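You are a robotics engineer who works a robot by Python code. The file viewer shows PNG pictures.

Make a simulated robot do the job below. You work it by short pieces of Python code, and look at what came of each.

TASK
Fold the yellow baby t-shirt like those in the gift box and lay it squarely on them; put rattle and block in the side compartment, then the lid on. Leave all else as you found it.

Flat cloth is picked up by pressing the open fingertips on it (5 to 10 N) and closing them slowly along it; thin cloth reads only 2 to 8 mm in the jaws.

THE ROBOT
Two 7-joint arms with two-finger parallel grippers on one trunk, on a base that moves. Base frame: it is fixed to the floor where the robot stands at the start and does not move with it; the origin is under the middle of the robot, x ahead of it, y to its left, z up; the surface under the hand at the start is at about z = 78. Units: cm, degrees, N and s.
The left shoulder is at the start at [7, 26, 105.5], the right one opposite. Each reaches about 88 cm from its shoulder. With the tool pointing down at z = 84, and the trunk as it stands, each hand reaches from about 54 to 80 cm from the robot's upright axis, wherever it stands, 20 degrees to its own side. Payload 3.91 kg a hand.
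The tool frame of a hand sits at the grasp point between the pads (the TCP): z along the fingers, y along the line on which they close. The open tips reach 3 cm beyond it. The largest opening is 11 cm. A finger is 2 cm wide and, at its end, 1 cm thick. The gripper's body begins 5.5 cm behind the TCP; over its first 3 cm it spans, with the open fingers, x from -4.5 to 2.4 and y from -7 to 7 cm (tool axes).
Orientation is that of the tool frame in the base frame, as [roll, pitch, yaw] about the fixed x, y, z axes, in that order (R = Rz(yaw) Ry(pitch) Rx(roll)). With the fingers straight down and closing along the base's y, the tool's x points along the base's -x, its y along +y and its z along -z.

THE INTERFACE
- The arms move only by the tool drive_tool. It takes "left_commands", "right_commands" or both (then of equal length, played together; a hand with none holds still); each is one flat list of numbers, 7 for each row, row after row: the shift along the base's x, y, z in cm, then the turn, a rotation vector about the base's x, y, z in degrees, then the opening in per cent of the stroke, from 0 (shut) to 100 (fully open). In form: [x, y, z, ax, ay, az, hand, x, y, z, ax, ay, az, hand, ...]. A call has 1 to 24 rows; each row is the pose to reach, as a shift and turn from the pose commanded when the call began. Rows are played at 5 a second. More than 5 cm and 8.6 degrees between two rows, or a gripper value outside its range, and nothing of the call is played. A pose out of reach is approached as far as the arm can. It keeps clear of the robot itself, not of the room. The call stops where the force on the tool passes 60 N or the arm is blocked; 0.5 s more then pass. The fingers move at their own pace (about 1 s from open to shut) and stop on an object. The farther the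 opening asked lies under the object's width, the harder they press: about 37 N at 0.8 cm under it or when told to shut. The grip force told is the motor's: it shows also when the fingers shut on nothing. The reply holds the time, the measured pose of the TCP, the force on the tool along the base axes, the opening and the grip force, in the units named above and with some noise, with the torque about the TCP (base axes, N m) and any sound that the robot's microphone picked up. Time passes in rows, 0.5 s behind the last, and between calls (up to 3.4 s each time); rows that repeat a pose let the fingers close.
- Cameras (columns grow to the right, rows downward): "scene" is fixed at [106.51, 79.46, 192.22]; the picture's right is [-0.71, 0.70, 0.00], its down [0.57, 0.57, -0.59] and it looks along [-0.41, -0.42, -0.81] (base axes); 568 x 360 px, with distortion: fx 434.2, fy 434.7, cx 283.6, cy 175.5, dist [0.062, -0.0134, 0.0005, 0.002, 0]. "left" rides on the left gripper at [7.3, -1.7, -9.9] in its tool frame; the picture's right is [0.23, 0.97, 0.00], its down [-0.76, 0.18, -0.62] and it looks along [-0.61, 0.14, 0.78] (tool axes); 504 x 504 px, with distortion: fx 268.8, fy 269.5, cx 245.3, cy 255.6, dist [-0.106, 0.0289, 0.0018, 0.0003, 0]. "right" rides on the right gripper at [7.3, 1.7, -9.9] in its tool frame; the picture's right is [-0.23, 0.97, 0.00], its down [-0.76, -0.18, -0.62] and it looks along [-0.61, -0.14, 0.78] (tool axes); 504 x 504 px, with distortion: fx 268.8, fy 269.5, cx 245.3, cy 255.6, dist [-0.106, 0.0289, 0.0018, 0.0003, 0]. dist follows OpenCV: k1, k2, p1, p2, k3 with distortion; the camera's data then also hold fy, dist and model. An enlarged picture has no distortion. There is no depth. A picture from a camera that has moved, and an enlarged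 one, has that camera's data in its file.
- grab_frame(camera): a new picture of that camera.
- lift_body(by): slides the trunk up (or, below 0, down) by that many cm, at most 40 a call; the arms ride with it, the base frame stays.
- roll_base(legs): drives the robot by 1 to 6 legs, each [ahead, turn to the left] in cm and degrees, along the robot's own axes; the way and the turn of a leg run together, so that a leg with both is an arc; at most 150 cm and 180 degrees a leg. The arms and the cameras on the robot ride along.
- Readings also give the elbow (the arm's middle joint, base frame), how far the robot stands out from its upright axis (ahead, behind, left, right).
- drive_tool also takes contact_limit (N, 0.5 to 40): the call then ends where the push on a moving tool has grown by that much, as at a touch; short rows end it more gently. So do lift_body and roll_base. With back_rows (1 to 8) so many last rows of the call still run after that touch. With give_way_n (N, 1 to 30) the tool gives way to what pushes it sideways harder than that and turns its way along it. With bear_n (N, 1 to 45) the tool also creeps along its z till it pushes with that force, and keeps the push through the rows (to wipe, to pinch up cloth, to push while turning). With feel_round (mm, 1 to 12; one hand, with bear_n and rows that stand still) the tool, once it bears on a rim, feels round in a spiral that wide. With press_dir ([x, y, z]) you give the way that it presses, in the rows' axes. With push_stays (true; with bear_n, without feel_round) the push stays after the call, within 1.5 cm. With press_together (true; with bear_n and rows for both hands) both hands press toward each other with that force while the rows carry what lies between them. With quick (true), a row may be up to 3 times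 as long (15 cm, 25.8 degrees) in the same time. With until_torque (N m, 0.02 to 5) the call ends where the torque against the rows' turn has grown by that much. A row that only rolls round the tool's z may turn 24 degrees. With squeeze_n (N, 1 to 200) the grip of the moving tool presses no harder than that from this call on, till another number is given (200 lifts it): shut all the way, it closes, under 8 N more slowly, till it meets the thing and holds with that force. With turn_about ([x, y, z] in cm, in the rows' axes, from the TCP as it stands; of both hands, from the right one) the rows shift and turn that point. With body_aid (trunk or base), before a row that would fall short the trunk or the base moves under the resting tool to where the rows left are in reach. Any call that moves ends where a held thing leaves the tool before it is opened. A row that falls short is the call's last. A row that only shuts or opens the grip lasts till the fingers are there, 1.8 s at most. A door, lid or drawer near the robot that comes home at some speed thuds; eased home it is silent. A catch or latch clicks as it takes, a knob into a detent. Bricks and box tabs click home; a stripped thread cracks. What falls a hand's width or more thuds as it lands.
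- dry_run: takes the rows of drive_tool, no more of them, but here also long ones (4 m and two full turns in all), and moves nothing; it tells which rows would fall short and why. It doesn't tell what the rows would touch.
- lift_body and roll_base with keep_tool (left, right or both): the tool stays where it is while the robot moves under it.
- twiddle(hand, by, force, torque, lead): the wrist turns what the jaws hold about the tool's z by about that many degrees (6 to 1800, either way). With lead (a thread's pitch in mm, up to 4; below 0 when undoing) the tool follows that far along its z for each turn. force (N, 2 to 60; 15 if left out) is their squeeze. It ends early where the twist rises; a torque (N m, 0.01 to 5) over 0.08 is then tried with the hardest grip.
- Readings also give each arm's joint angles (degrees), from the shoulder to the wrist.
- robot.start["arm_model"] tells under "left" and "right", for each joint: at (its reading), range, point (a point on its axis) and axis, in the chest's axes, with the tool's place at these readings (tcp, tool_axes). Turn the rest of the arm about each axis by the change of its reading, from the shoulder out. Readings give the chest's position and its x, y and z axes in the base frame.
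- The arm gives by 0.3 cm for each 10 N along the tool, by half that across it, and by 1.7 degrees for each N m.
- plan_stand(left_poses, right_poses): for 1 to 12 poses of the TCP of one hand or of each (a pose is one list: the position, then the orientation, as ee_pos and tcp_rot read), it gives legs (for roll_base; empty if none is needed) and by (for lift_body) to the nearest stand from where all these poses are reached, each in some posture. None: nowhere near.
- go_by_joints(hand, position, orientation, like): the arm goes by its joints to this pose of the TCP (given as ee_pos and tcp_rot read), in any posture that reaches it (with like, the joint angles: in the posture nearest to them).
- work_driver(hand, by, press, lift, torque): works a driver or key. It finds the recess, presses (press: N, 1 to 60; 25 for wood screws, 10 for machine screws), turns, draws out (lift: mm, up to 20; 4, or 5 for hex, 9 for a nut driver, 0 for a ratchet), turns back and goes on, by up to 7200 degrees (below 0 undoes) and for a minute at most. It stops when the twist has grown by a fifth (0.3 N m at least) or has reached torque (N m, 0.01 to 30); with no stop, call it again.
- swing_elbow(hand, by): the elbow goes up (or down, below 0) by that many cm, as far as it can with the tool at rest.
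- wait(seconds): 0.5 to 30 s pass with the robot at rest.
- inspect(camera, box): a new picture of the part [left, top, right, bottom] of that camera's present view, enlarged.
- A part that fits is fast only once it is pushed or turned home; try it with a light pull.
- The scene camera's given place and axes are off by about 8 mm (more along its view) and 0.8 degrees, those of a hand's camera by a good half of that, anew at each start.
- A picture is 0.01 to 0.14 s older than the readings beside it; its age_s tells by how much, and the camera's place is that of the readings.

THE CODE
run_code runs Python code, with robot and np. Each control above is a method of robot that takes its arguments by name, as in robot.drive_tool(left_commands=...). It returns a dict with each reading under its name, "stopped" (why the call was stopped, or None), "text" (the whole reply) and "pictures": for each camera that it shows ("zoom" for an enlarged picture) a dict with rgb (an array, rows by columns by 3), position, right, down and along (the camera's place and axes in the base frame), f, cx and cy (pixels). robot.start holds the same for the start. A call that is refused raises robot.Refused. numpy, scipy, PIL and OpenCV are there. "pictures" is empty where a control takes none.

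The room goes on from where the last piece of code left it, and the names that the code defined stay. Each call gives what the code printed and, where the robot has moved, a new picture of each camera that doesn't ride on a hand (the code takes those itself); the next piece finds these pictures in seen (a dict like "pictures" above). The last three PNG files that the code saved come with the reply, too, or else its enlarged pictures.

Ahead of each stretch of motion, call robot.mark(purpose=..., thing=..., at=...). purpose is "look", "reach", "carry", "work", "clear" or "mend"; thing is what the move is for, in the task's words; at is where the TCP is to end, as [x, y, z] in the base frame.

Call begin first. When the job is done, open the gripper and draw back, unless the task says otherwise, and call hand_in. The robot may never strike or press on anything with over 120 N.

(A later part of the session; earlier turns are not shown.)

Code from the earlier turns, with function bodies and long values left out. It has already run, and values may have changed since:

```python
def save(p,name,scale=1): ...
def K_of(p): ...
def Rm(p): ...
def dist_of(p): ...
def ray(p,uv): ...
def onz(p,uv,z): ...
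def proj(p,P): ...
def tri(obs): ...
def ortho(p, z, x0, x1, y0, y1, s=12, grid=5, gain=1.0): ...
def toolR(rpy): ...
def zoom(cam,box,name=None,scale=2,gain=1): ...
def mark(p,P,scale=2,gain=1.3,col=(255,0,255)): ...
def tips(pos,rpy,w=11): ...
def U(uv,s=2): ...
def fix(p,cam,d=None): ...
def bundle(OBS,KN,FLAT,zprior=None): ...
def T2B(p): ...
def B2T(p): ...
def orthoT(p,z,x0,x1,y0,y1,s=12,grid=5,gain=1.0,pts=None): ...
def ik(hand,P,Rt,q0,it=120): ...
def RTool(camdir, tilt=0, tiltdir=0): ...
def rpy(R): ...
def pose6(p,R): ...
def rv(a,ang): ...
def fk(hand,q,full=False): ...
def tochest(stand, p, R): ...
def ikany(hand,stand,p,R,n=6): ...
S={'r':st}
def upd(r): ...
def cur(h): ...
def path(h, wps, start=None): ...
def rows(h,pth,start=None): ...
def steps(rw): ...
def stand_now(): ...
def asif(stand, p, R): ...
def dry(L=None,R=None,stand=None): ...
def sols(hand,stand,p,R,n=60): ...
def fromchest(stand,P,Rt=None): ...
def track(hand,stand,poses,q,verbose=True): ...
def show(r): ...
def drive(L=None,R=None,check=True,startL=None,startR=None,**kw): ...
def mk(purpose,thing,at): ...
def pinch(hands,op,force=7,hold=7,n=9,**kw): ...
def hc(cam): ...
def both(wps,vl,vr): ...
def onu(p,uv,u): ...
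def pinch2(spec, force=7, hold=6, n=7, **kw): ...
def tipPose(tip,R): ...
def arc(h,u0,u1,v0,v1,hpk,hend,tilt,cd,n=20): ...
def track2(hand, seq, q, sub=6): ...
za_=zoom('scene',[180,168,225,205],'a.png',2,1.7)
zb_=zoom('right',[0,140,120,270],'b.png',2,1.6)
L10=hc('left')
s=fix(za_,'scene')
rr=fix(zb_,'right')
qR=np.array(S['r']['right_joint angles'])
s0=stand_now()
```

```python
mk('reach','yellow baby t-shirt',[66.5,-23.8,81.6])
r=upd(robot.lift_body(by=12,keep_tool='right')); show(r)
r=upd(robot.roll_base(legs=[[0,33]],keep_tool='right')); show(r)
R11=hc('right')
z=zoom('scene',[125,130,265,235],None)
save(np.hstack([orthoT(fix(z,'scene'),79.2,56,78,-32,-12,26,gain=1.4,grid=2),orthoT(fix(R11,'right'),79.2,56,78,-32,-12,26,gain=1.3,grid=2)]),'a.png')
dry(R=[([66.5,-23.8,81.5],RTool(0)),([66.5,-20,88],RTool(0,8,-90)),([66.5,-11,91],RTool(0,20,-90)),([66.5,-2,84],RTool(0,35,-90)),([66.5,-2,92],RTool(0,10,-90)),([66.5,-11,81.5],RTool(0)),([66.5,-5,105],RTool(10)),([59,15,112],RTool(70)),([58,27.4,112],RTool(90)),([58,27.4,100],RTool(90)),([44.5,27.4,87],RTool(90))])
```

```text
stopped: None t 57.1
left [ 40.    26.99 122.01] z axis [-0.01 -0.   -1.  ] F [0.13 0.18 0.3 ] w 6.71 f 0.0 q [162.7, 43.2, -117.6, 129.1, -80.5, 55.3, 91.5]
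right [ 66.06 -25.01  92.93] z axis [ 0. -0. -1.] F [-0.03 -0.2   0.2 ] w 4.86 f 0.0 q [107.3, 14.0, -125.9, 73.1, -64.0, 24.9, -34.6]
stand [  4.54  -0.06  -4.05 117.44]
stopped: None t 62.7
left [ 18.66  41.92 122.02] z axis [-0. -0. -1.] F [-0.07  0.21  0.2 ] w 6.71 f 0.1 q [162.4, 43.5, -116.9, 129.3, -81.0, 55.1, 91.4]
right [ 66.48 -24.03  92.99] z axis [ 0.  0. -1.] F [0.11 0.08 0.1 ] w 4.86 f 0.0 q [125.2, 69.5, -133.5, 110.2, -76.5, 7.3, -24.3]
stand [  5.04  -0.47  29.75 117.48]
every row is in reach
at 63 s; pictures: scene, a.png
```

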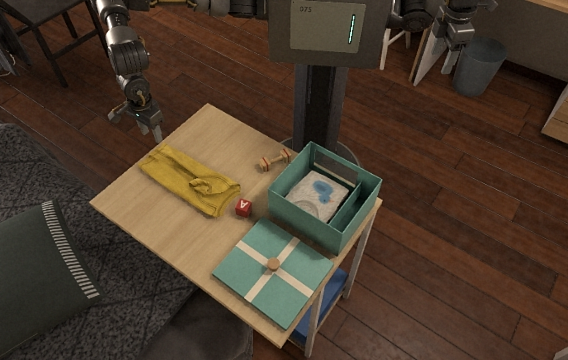

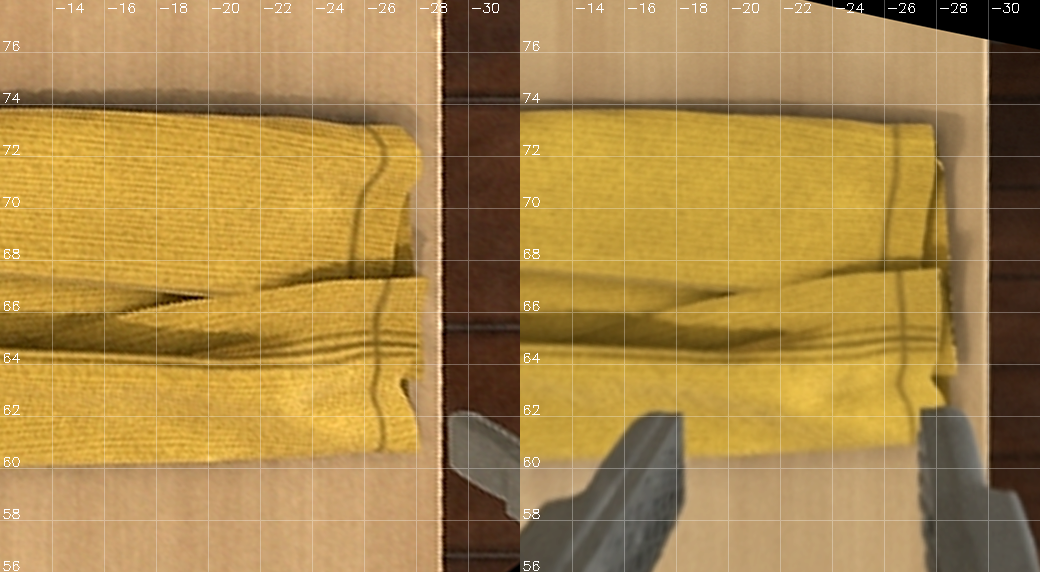

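```python
r=drive(None,path('right',[(7,[66.7,-23.9,82.6],RTool(0),46)]))
r=pinch(['right'],46,force=9,hold=7,n=8)
R12=hc('right'); save(R12,'a.png',2)
z=zoom('scene',[125,130,245,225],'b.png',2,1.5)
```

```text
steps {'right_commands': (np.float64(1.49), np.float64(0.15))}
dry: every row is in reach
stopped: None t 64.5
left [ 18.71  41.9  122.04] z axis [-0. -0. -1.] F [ 0.18 -0.13  0.4 ] w 6.71 f 0.0 q [162.4, 43.6, -116.9, 129.3, -81.0, 55.1, 91.5]
right [ 66.71 -23.94  82.56] z axis [ 0. -0. -1.] F [-0.08  0.11  0.5 ] w 4.86 f 0.0 q [101.2, 69.0, -124.2, 104.1, -66.0, -1.8, -26.8]
stand [  5.04  -0.47  29.75 117.5 ]
> right joints allow a turn about the tool's z of: [200.0, -140.0]
stopped: None t 74.5
left [ 18.61  41.95 122.02] z axis [-0. -0. -1.] F [0.14 0.28 0.5 ] w 6.71 f 0.0 q [162.4, 43.6, -116.9, 129.3, -81.0, 55.1, 91.5]
right [ 66.67 -23.9   81.59] z axis [ 0.01 -0.   -1.  ] F [ 1.75 -0.47  7.  ] w 0.79 f 10.8 q [99.2, 68.7, -123.9, 103.6, -64.6, -3.0, -26.7]
stand [  5.04  -0.47  29.75 117.49]
> right joints allow a turn about the tool's z of: [200.0, -140.0]
at 74 s; pictures: scene, a.png, b.png
```

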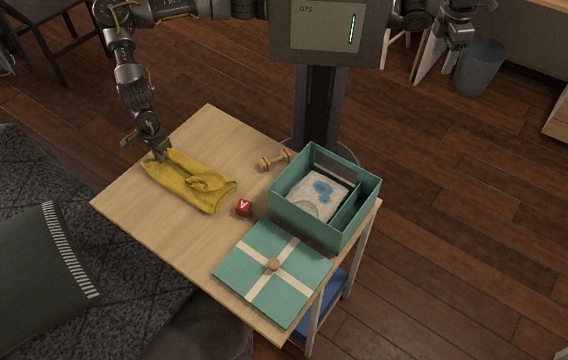

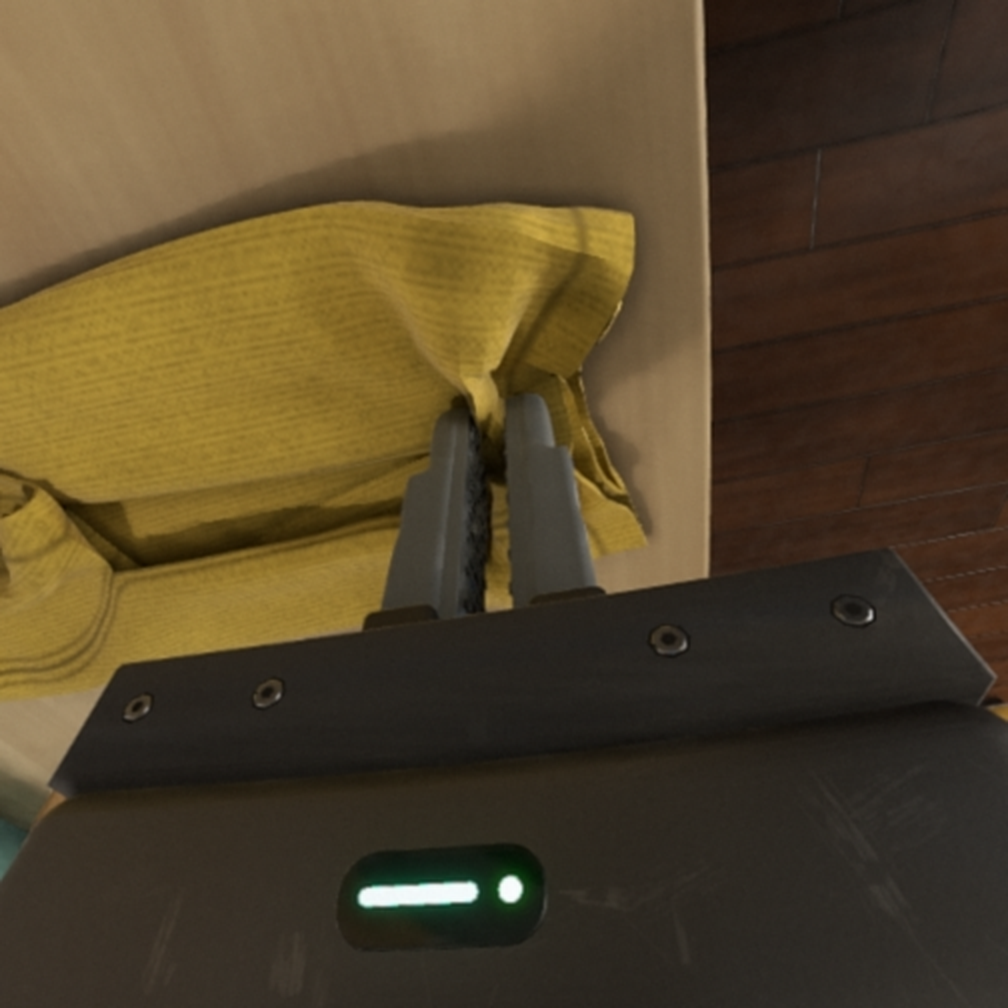

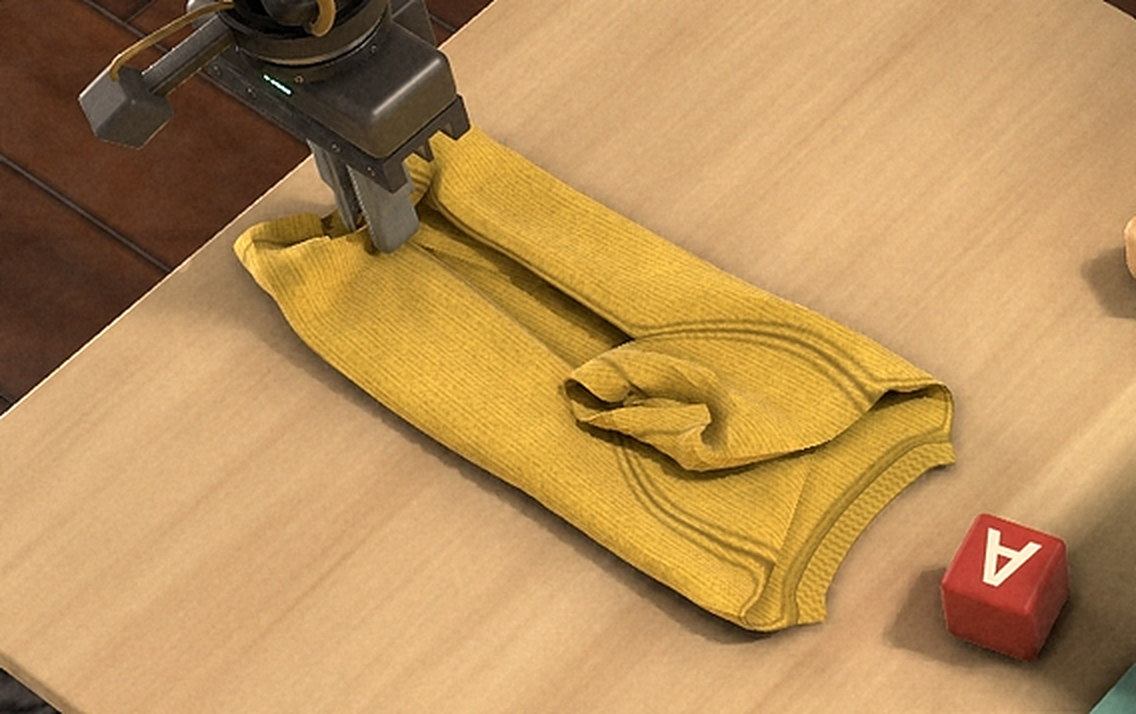

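```python
save(orthoT(fix(z,'scene'),79.2,52,80,-32,12,24,gain=1.4,grid=2),'c.png')
def arcv(s,v0=-23.9,v1=-4.6,hpk=9.0,hend=3.0,tilt=35,u=66.7):
    a=np.pi*s; R=RTool(0,tilt*s,-90)
    tip=[u,v0+(v1-v0)*(1-np.cos(a))/2,78.6+hpk*np.sin(a)+(hend-.4)*s]
    return (tipPose(tip,R),R,0)
mk('work','yellow baby t-shirt',arcv(1)[0])
p0=cur('right')
Rp=[(p0[0],p0[1],0)]*2+[arcv(s) for s in np.linspace(0,.45,11)[1:]]
r=drive(None,Rp,squeeze_n=30)
R12=hc('right'); save(R12,'a.png',2)
z=zoom('scene',[125,110,265,225],'b.png',2,1.5)
```

```text
steps {'right_commands': (np.float64(1.46), np.float64(1.58))}
dry: every row is in reach
stopped: None t 77.3
left [ 18.69  41.91 122.03] z axis [-0. -0. -1.] F [0.16 0.38 0.4 ] w 6.71 f 0.1 q [162.4, 43.6, -116.9, 129.3, -81.0, 55.1, 91.5]
right [ 66.73 -14.95  91.2 ] z axis [-0.01 -0.27 -0.96] F [ 0.61  0.01 -0.1 ] w 0.62 f 32.4 q [114.1, 44.1, -132.8, 105.3, -77.0, 9.6, -6.0]
stand [  5.04  -0.47  29.75 117.5 ]
> right joints allow a turn about the tool's z of: [180.0, -160.0]
at 77 s; pictures: scene, c.png, a.png, b.png
```

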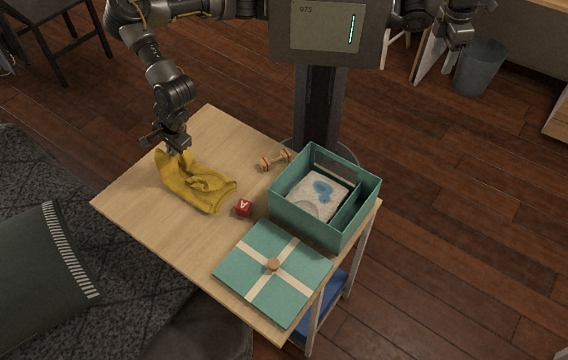

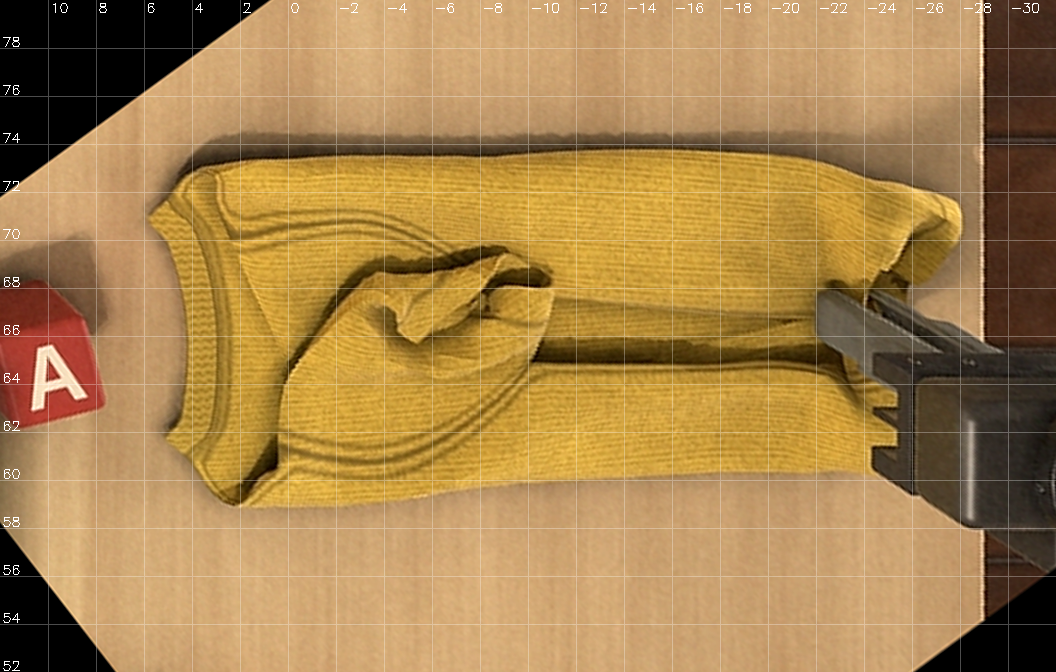

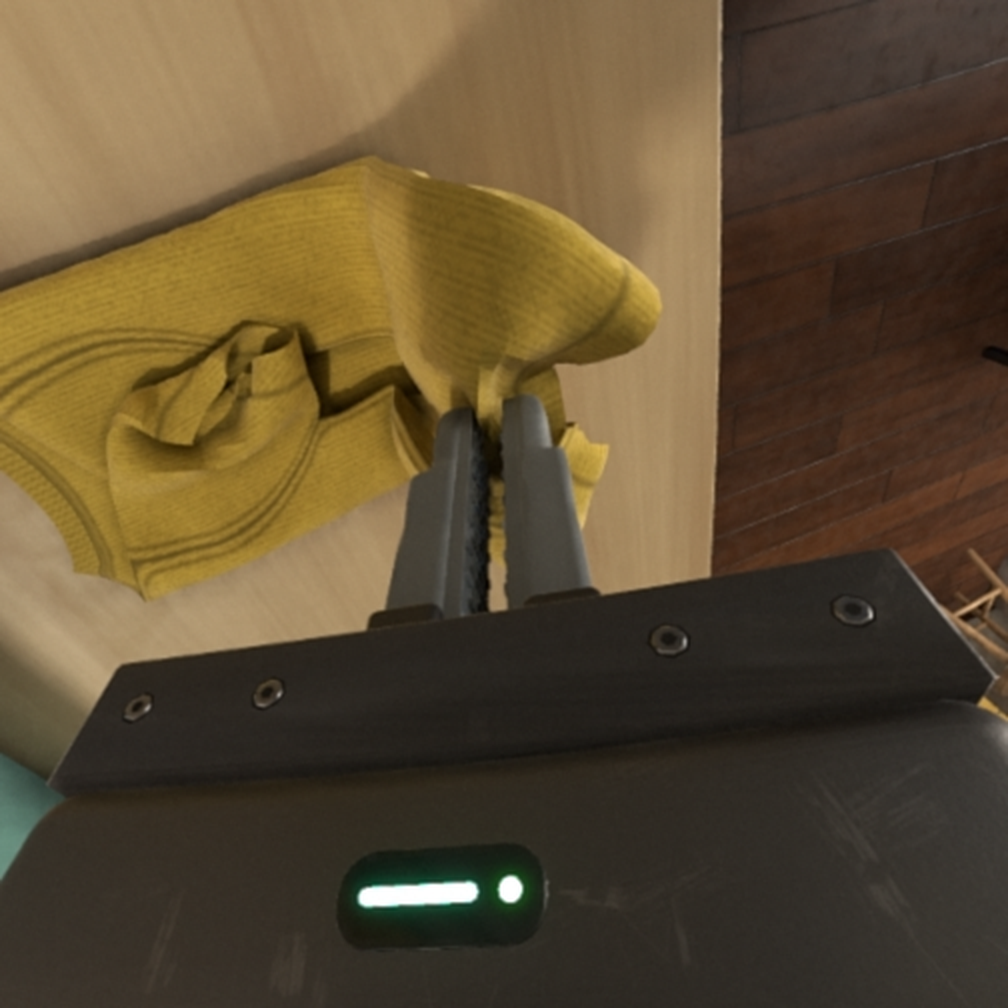

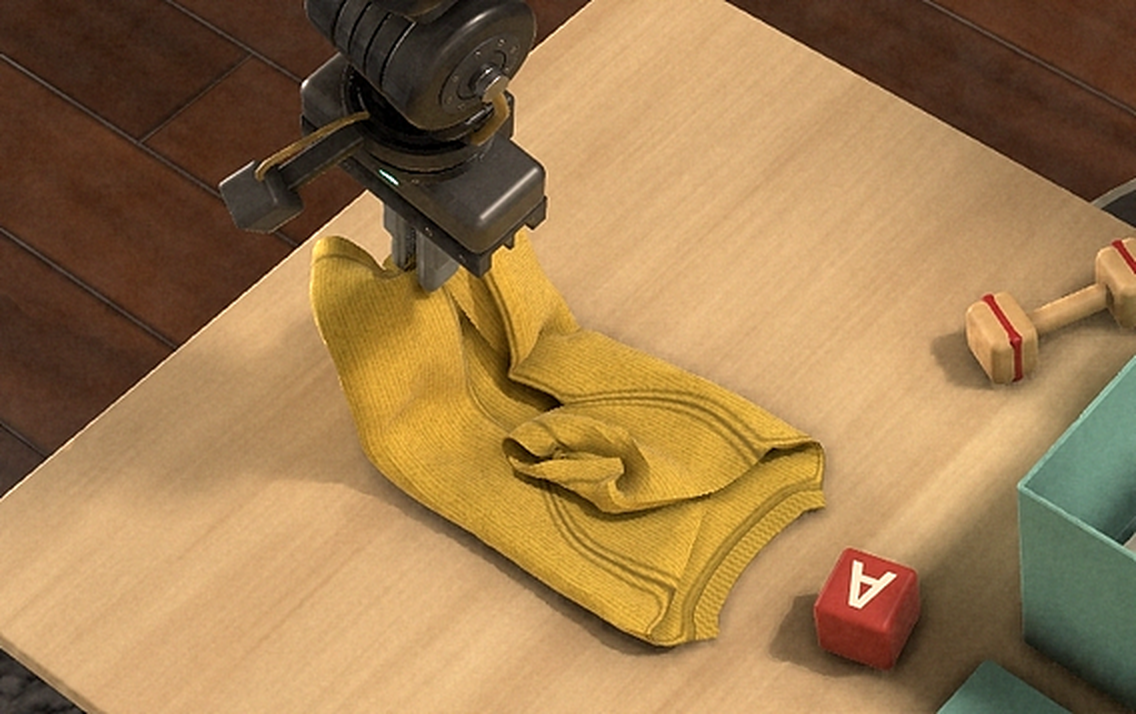

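```python
mk('work','yellow baby t-shirt',arcv(1,v1=-3.2)[0])
Rp=[arcv(s,v1=-4.6+1.4*(s-.45)/.55,hend=3.0) for s in np.linspace(.45,1,13)[1:]]
r=drive(None,Rp)
R13=hc('right'); save(R13,'a.png',2)
z=zoom('scene',[140,130,265,230],'b.png',2,1.5)
save(np.hstack([orthoT(fix(z,'scene'),79.6,54,80,-18,10,20,gain=1.4,grid=2),orthoT(fix(R13,'right'),79.6,54,80,-18,10,20,gain=1.3,grid=2)]),'c.png')
```

```text
steps {'right_commands': (np.float64(1.62), np.float64(1.93))}
dry: every row is in reach
stopped: None t 80.3
left [ 18.69  41.93 122.02] z axis [-0. -0. -1.] F [0.34 0.25 0.6 ] w 6.71 f 0.2 q [162.4, 43.6, -116.9, 129.3, -80.9, 55.1, 91.5]
right [66.65 -1.45 83.66] z axis [ 0.01 -0.57 -0.82] F [ 0.58 -0.19 -0.1 ] w 0.62 f 32.2 q [98.4, 6.6, -143.2, 74.6, -77.8, 23.5, -1.3]
stand [  5.04  -0.47  29.75 117.51]
> right joints allow a turn about the tool's z of: [170.0, -170.0]
at 81 s; pictures: scene, a.png, b.png, c.png
```

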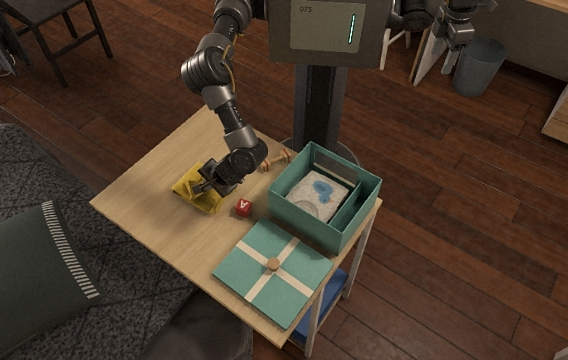

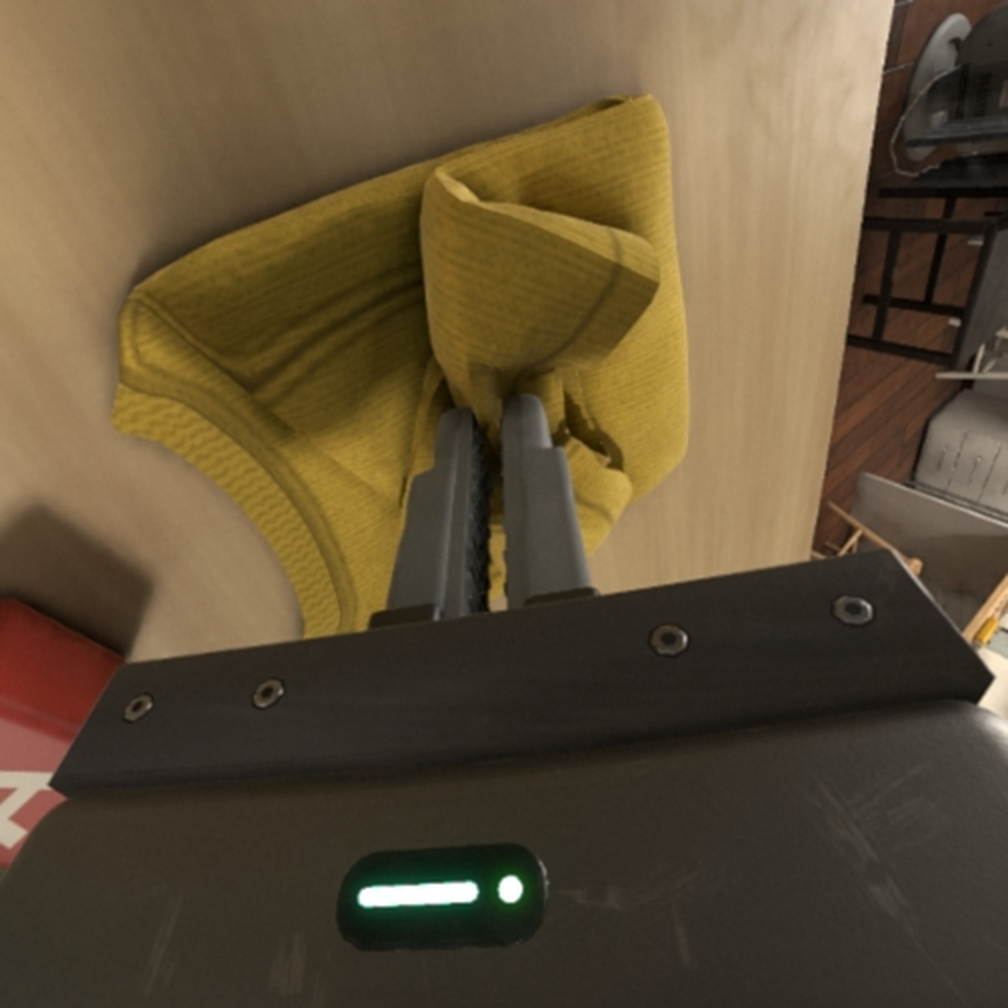

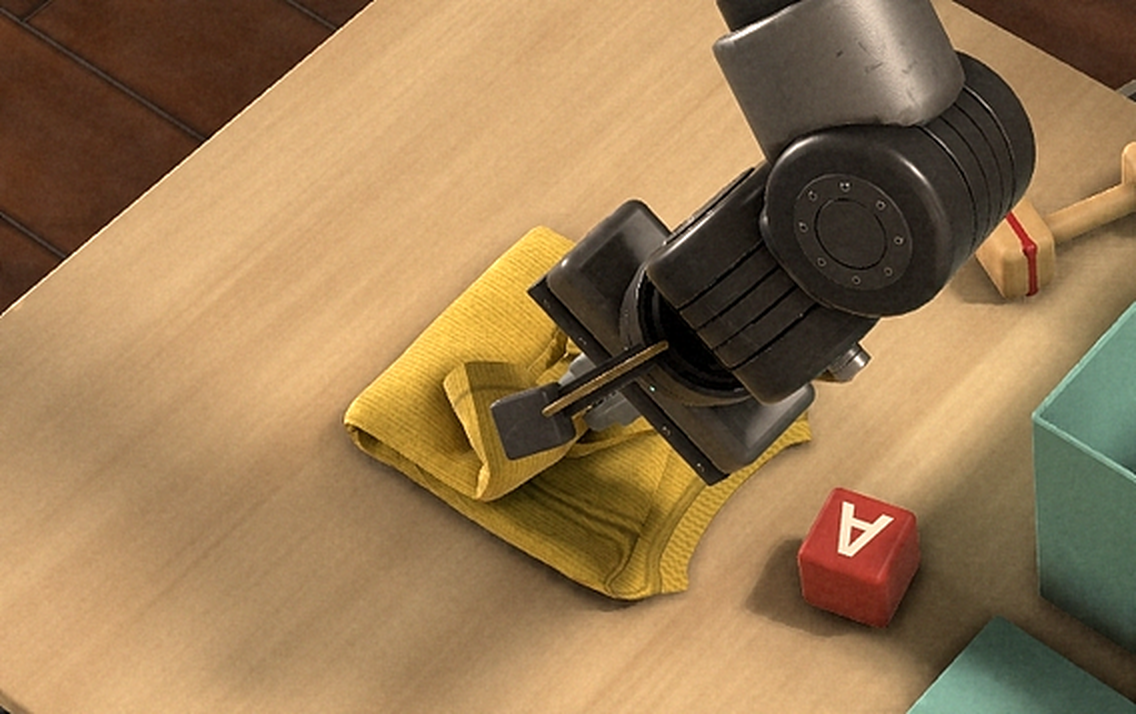

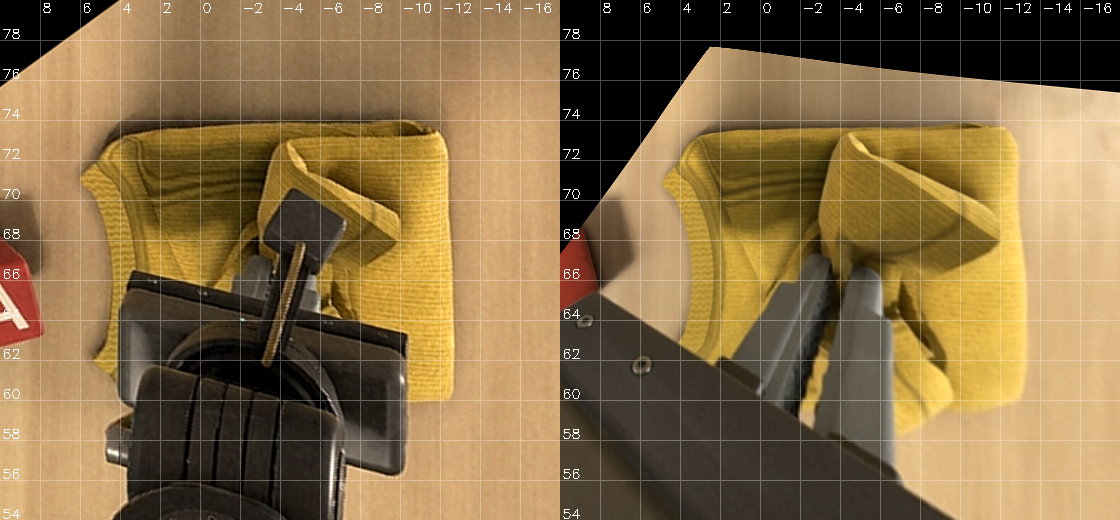

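```python
mk('clear','yellow baby t-shirt',[66.7,-11,93])
Rp=path('right',[(5,[66.65,0.6,84.3],RTool(0,30,-90),32),(8,[66.65,1.5,87.5],RTool(0,22,-90),40),(17,[66.7,-13,95],RTool(0),46)])
r=drive(None,Rp)
R14=hc('right'); save(R14,'a.png',2)
z=zoom('scene',[160,150,250,228],'b.png',2,1.5); Z14=z
save(np.hstack([orthoT(fix(z,'scene'),79.8,54,80,-18,10,20,gain=1.4,grid=2),orthoT(fix(R14,'right'),79.8,54,80,-18,10,20,gain=1.3,grid=2)]),'c.png')
```

```text
steps {'right_commands': (np.float64(2.98), np.float64(2.67))}
dry: every row is in reach
stopped: None t 84.6
left [ 18.7   42.03 121.98] z axis [-0. -0. -1.] F [0.16 0.38 0.3 ] w 6.71 f 0.1 q [162.4, 43.5, -116.9, 129.2, -81.0, 55.1, 91.4]
right [ 66.75 -12.99  95.  ] z axis [-0. -0. -1.] F [ 0.   0.  -0.2] w 5.02 f 0.0 q [122.5, 52.5, -132.6, 109.8, -68.8, 12.8, -8.1]
stand [  5.04  -0.47  29.75 117.47]
> right joints allow a turn about the tool's z of: [180.0, -160.0]
at 85 s; pictures: scene, a.png, b.png, c.png
```

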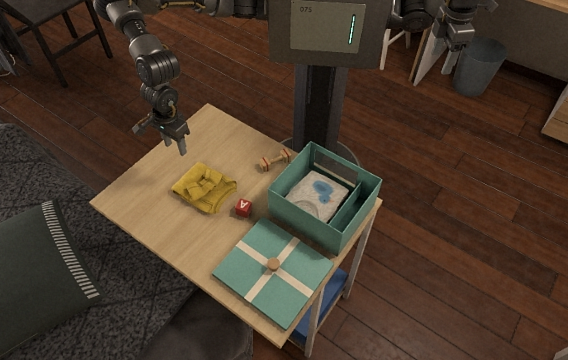

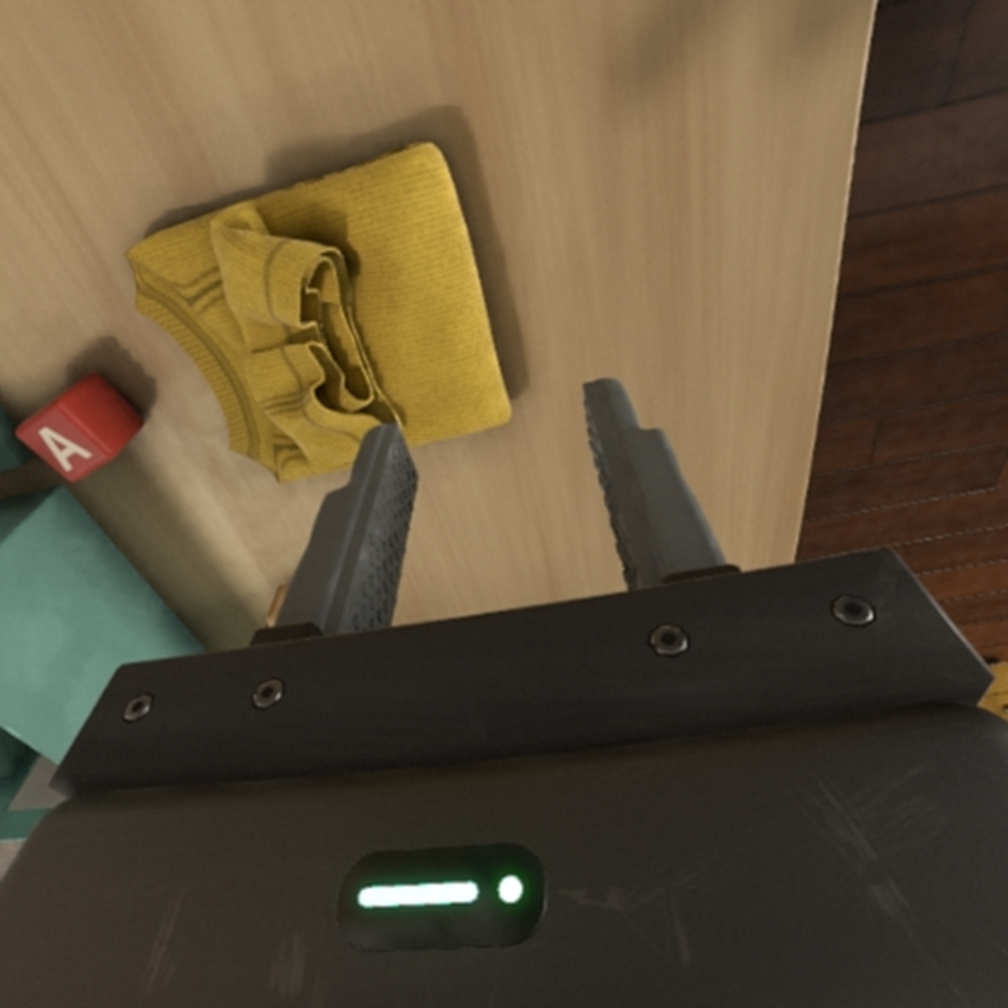

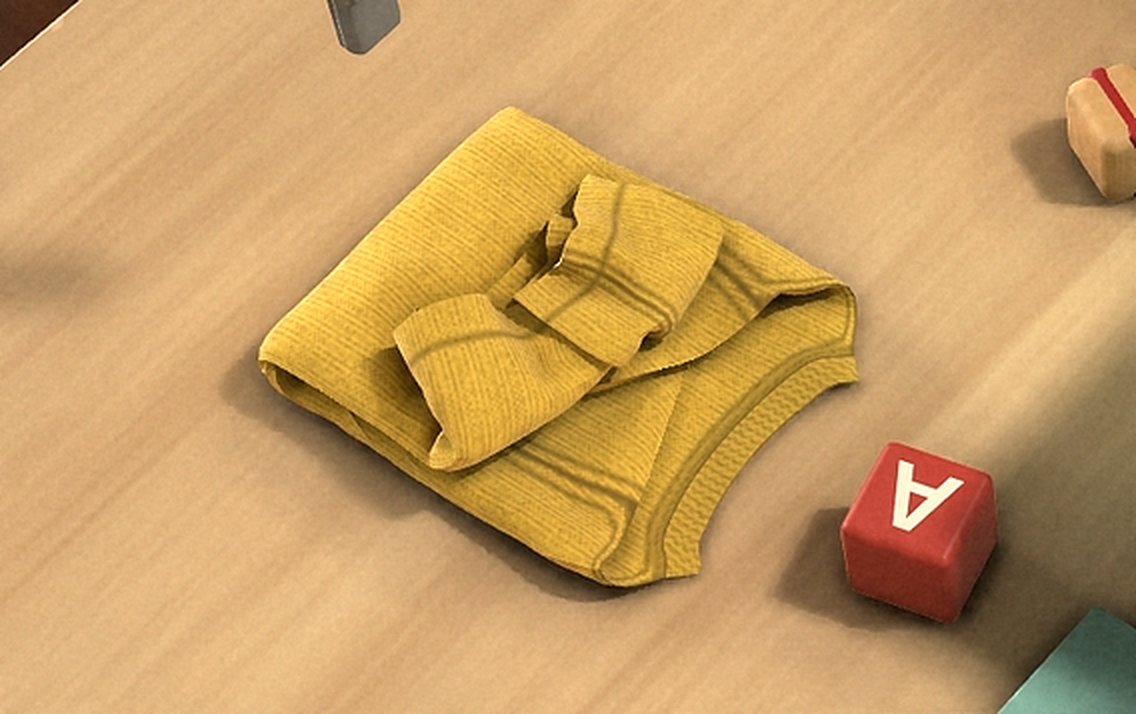

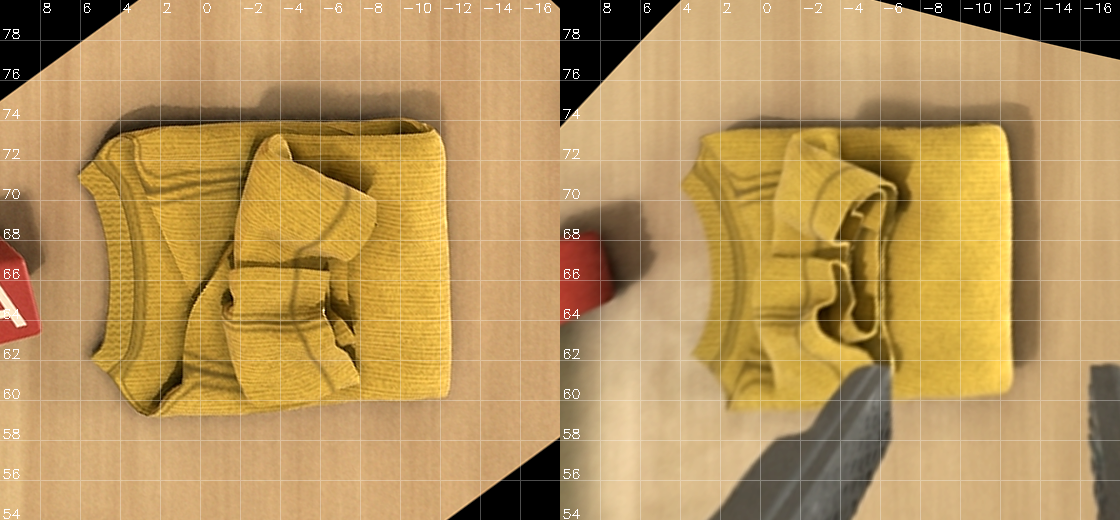

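```python
Rg=RTool(0,7,90)
mk('reach','yellow baby t-shirt',tipPose([66.9,-10.8,78.7],Rg))
r=drive(None,path('right',[(7,tipPose([66.9,-11.0,80.2],Rg),Rg,41)]))
R15=hc('right')
r=pinch(['right'],41,force=9,hold=9,n=7)
R16=hc('right'); save(np.hstack([R15['rgb'][:340],R16['rgb'][:340]]),'a.png',1.5)
z=zoom('scene',[160,150,250,228],'b.png',2,1.5)
```

```text
steps {'right_commands': (np.float64(1.7), np.float64(1.0))}
dry: every row is in reach
stopped: None t 86.6
left [ 18.66  41.92 122.03] z axis [-0. -0. -1.] F [0.13 0.18 0.5 ] w 6.71 f 0.1 q [162.4, 43.6, -116.9, 129.3, -81.0, 55.1, 91.5]
right [ 66.83 -11.42  83.18] z axis [ 0.    0.12 -0.99] F [ 0.36 -0.26  0.1 ] w 4.4 f 0.0 q [99.7, 56.3, -123.0, 104.6, -57.8, 0.7, -13.7]
stand [  5.04  -0.47  29.75 117.51]
> right joints allow a turn about the tool's z of: [190.0, -160.0]
stopped: None t 92.2
left [ 18.57  41.97 122.02] z axis [-0. -0. -1.] F [-0.04  0.41  0.4 ] w 6.71 f 0.0 q [162.3, 43.6, -116.9, 129.3, -81.0, 55.1, 91.5]
right [ 66.9  -11.01  81.69] z axis [ 0.01  0.13 -0.99] F [ 1.06  1.66 10.8 ] w 0.7 f 27.8 q [97.1, 55.5, -122.6, 103.2, -55.9, -0.4, -14.2]
stand [  5.04  -0.47  29.75 117.51]
> right joints allow a turn about the tool's z of: [190.0, -160.0]
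at 92 s; pictures: scene, a.png, b.png
```

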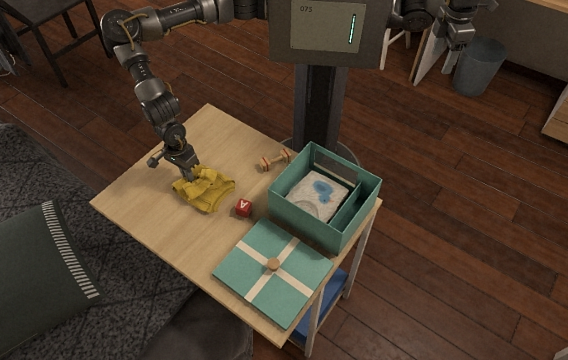

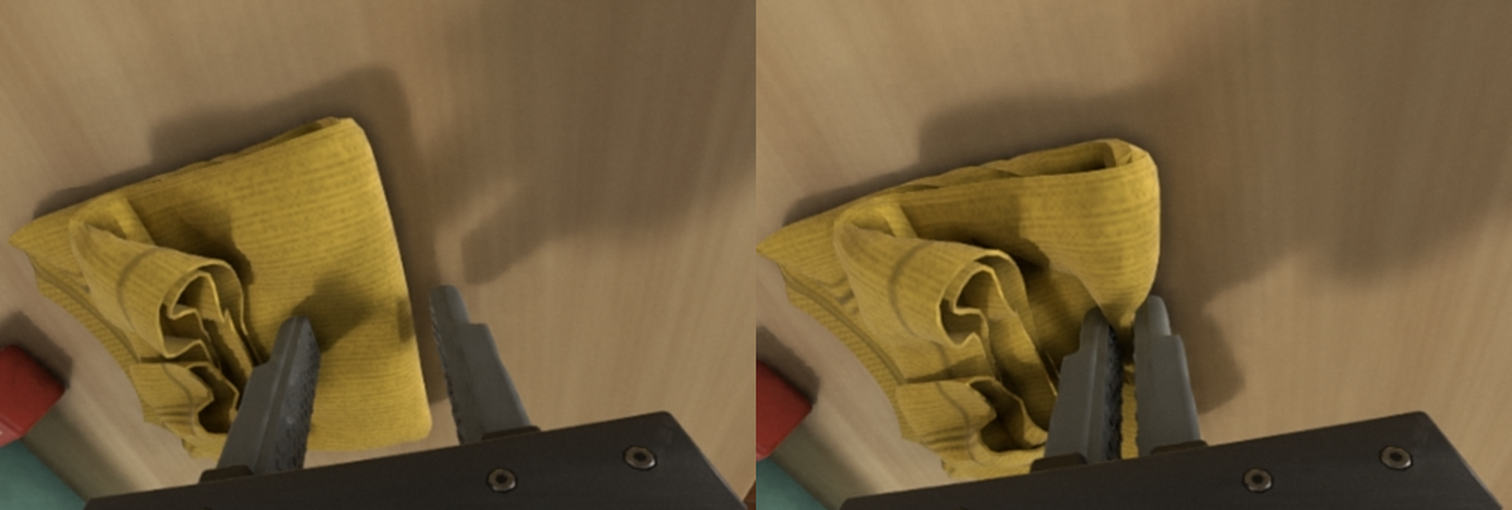

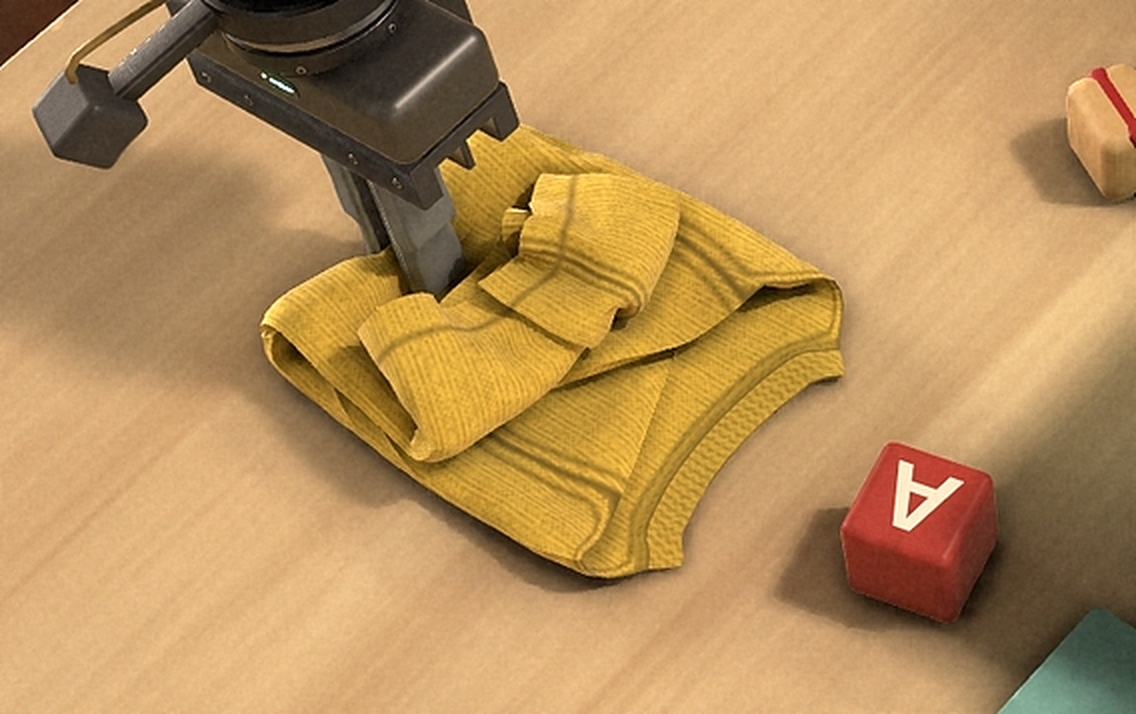

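```python
mk('carry','yellow baby t-shirt',[45.5,27.4,87])
Rp=path('right',[(5,[66.9,-10,86.5],RTool(0,4,90),0),(13,[66.6,-4,96.5],RTool(0),0),(20,[65,1,105],RTool(25),0)])
r=drive(None,Rp)
R17=hc('right'); save(R17,'a.png',2)
z=zoom('scene',[150,100,270,225],'b.png',2,1.5)
L17=hc('left'); save(L17,'c.png',2)
```

```text
steps {'right_commands': (np.float64(1.58), np.float64(3.57))}
dry: every row is in reach
stopped: None t 96.7
left [ 18.66  41.97 122.01] z axis [-0. -0. -1.] F [0.05 0.3  0.4 ] w 6.71 f 0.0 q [162.3, 43.6, -116.9, 129.3, -80.9, 55.0, 91.5]
right [ 64.91   0.84 104.54] z axis [-0. -0. -1.] F [ 0.3  -0.05 -0.3 ] w 0.62 f 31.9 q [125.8, 32.9, -123.2, 102.0, -72.2, 26.6, -20.9]
stand [  5.04  -0.47  29.75 117.52]
> right joints allow a turn about the tool's z of: [190.0, -150.0]
at 98 s; pictures: scene, a.png, b.png, c.png
```

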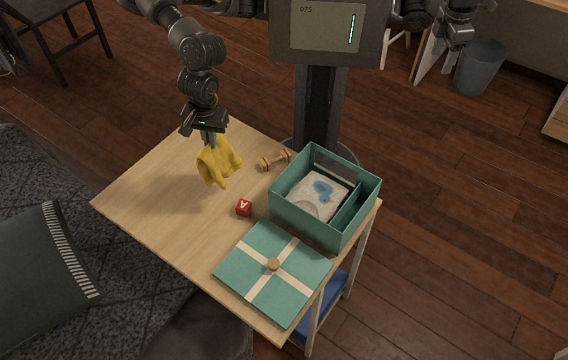

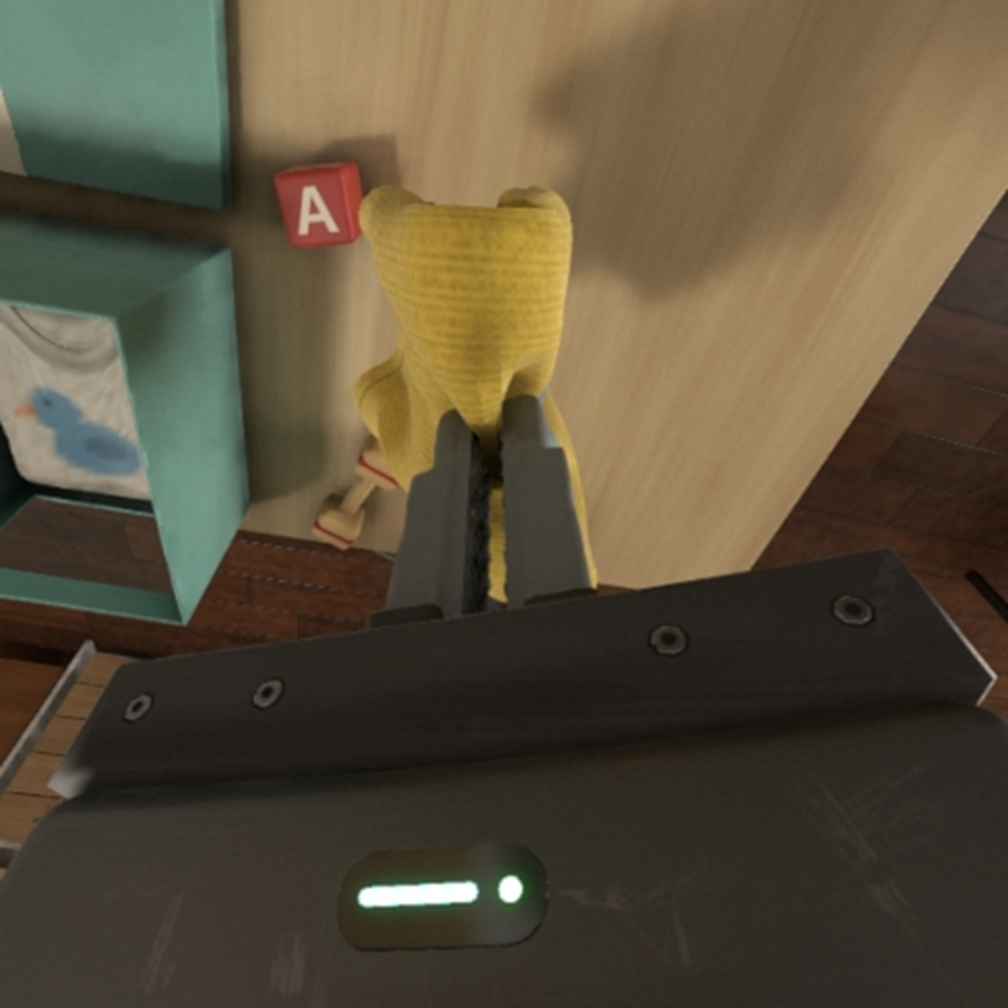

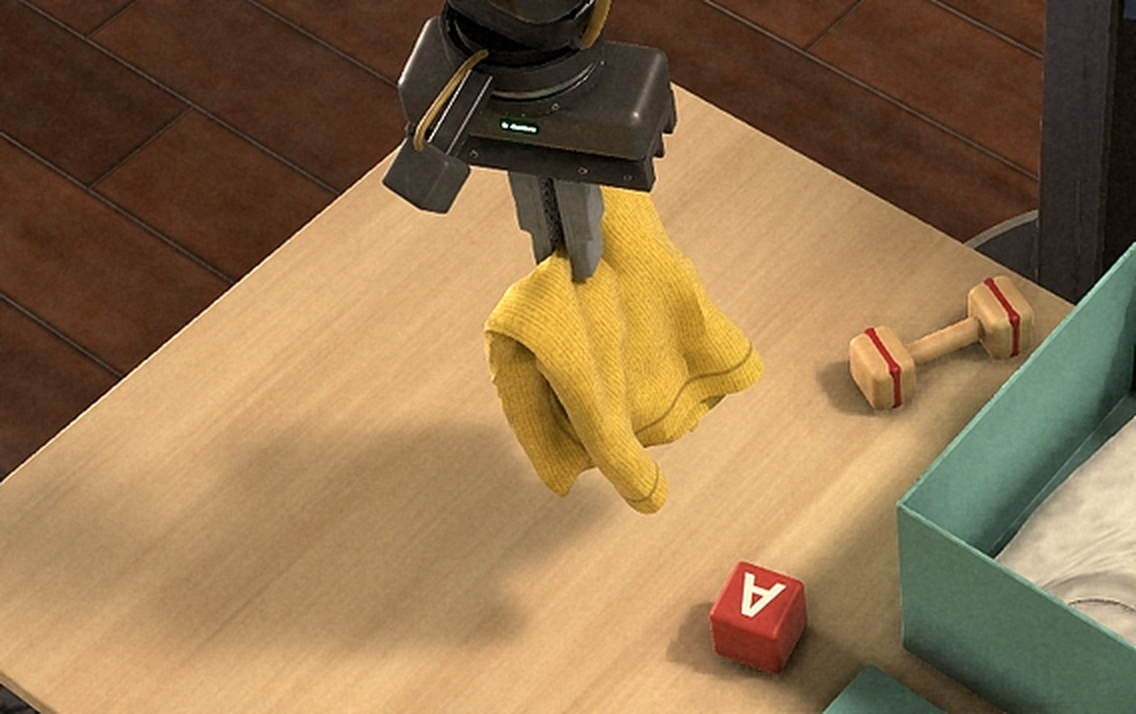

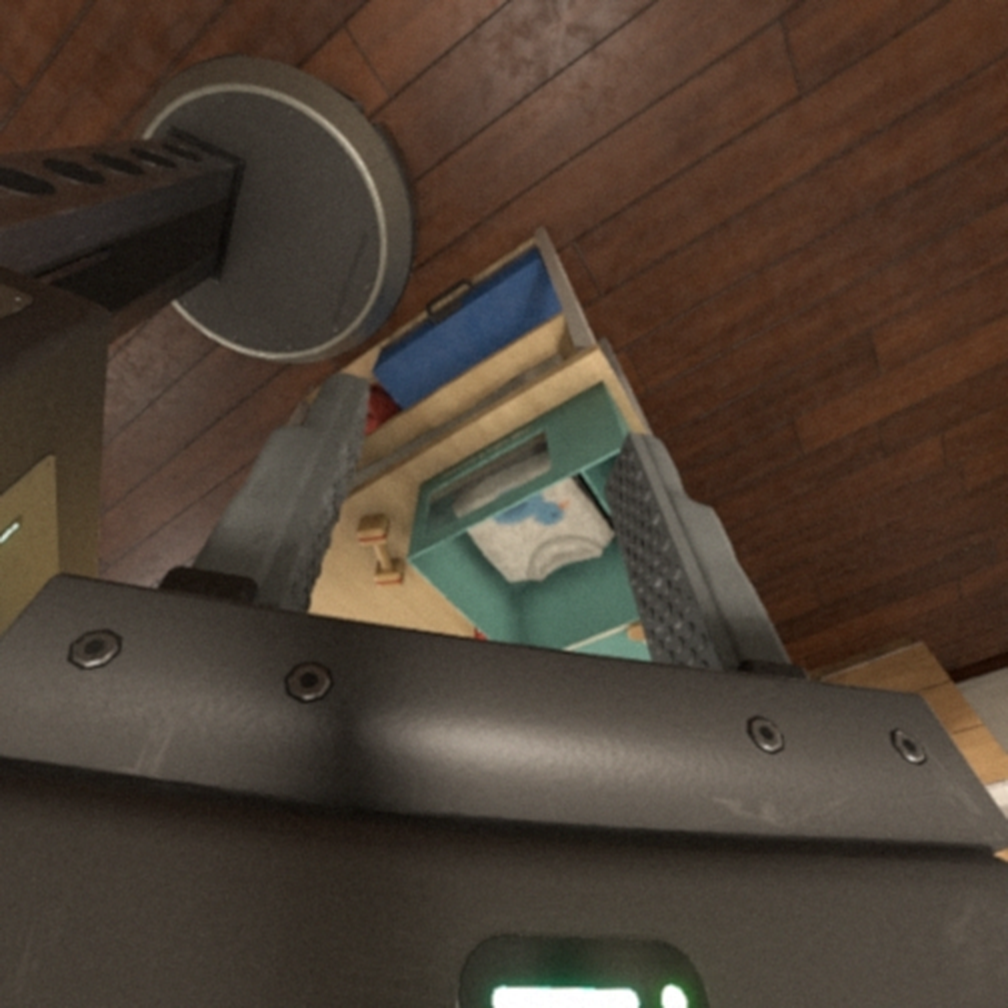

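```python
s=fix(z,'scene'); rr=fix(R17,'right'); p,Rr=cur('right')
def totool(X): 
    d=B2T(X)-(p+3*B2T(Rr[:,2])); a=np.radians(25); return np.array([d[0]*np.cos(a)+d[1]*np.sin(a),-d[0]*np.sin(a)+d[1]*np.cos(a),d[2]])
for n,(a,b) in {'hem near':((762,372),(356,392)),'hem far':((662,505),(372,196)),'shoulder far':((563,495),(535,188)),'fold far':((487,330),(470,208))}.items():
    X,res=tri([(s,U(a)),(rr,U(b))]); print(n,B2T(X),totool(X),np.round(res,2))
za_=zoom('scene',[185,135,255,200],'a.png',2,1.6)
zb_=zoom('right',[150,70,330,310],'b.png',2,1.3)
```

```text
hem near [59.08  6.61 90.47] [ -2.83   7.7  -11.07] [0.43 0.43]
hem far [67.87  6.93 89.05] [  5.28   4.28 -12.49] [0.43 0.43]
shoulder far [68.96  0.12 85.53] [  3.39  -2.36 -16.01] [0.77 0.77]
fold far [ 71.29   2.24 103.72] [ 6.39 -1.42  2.18] [0.45 0.45]
at 98 s; pictures: a.png, b.png
```

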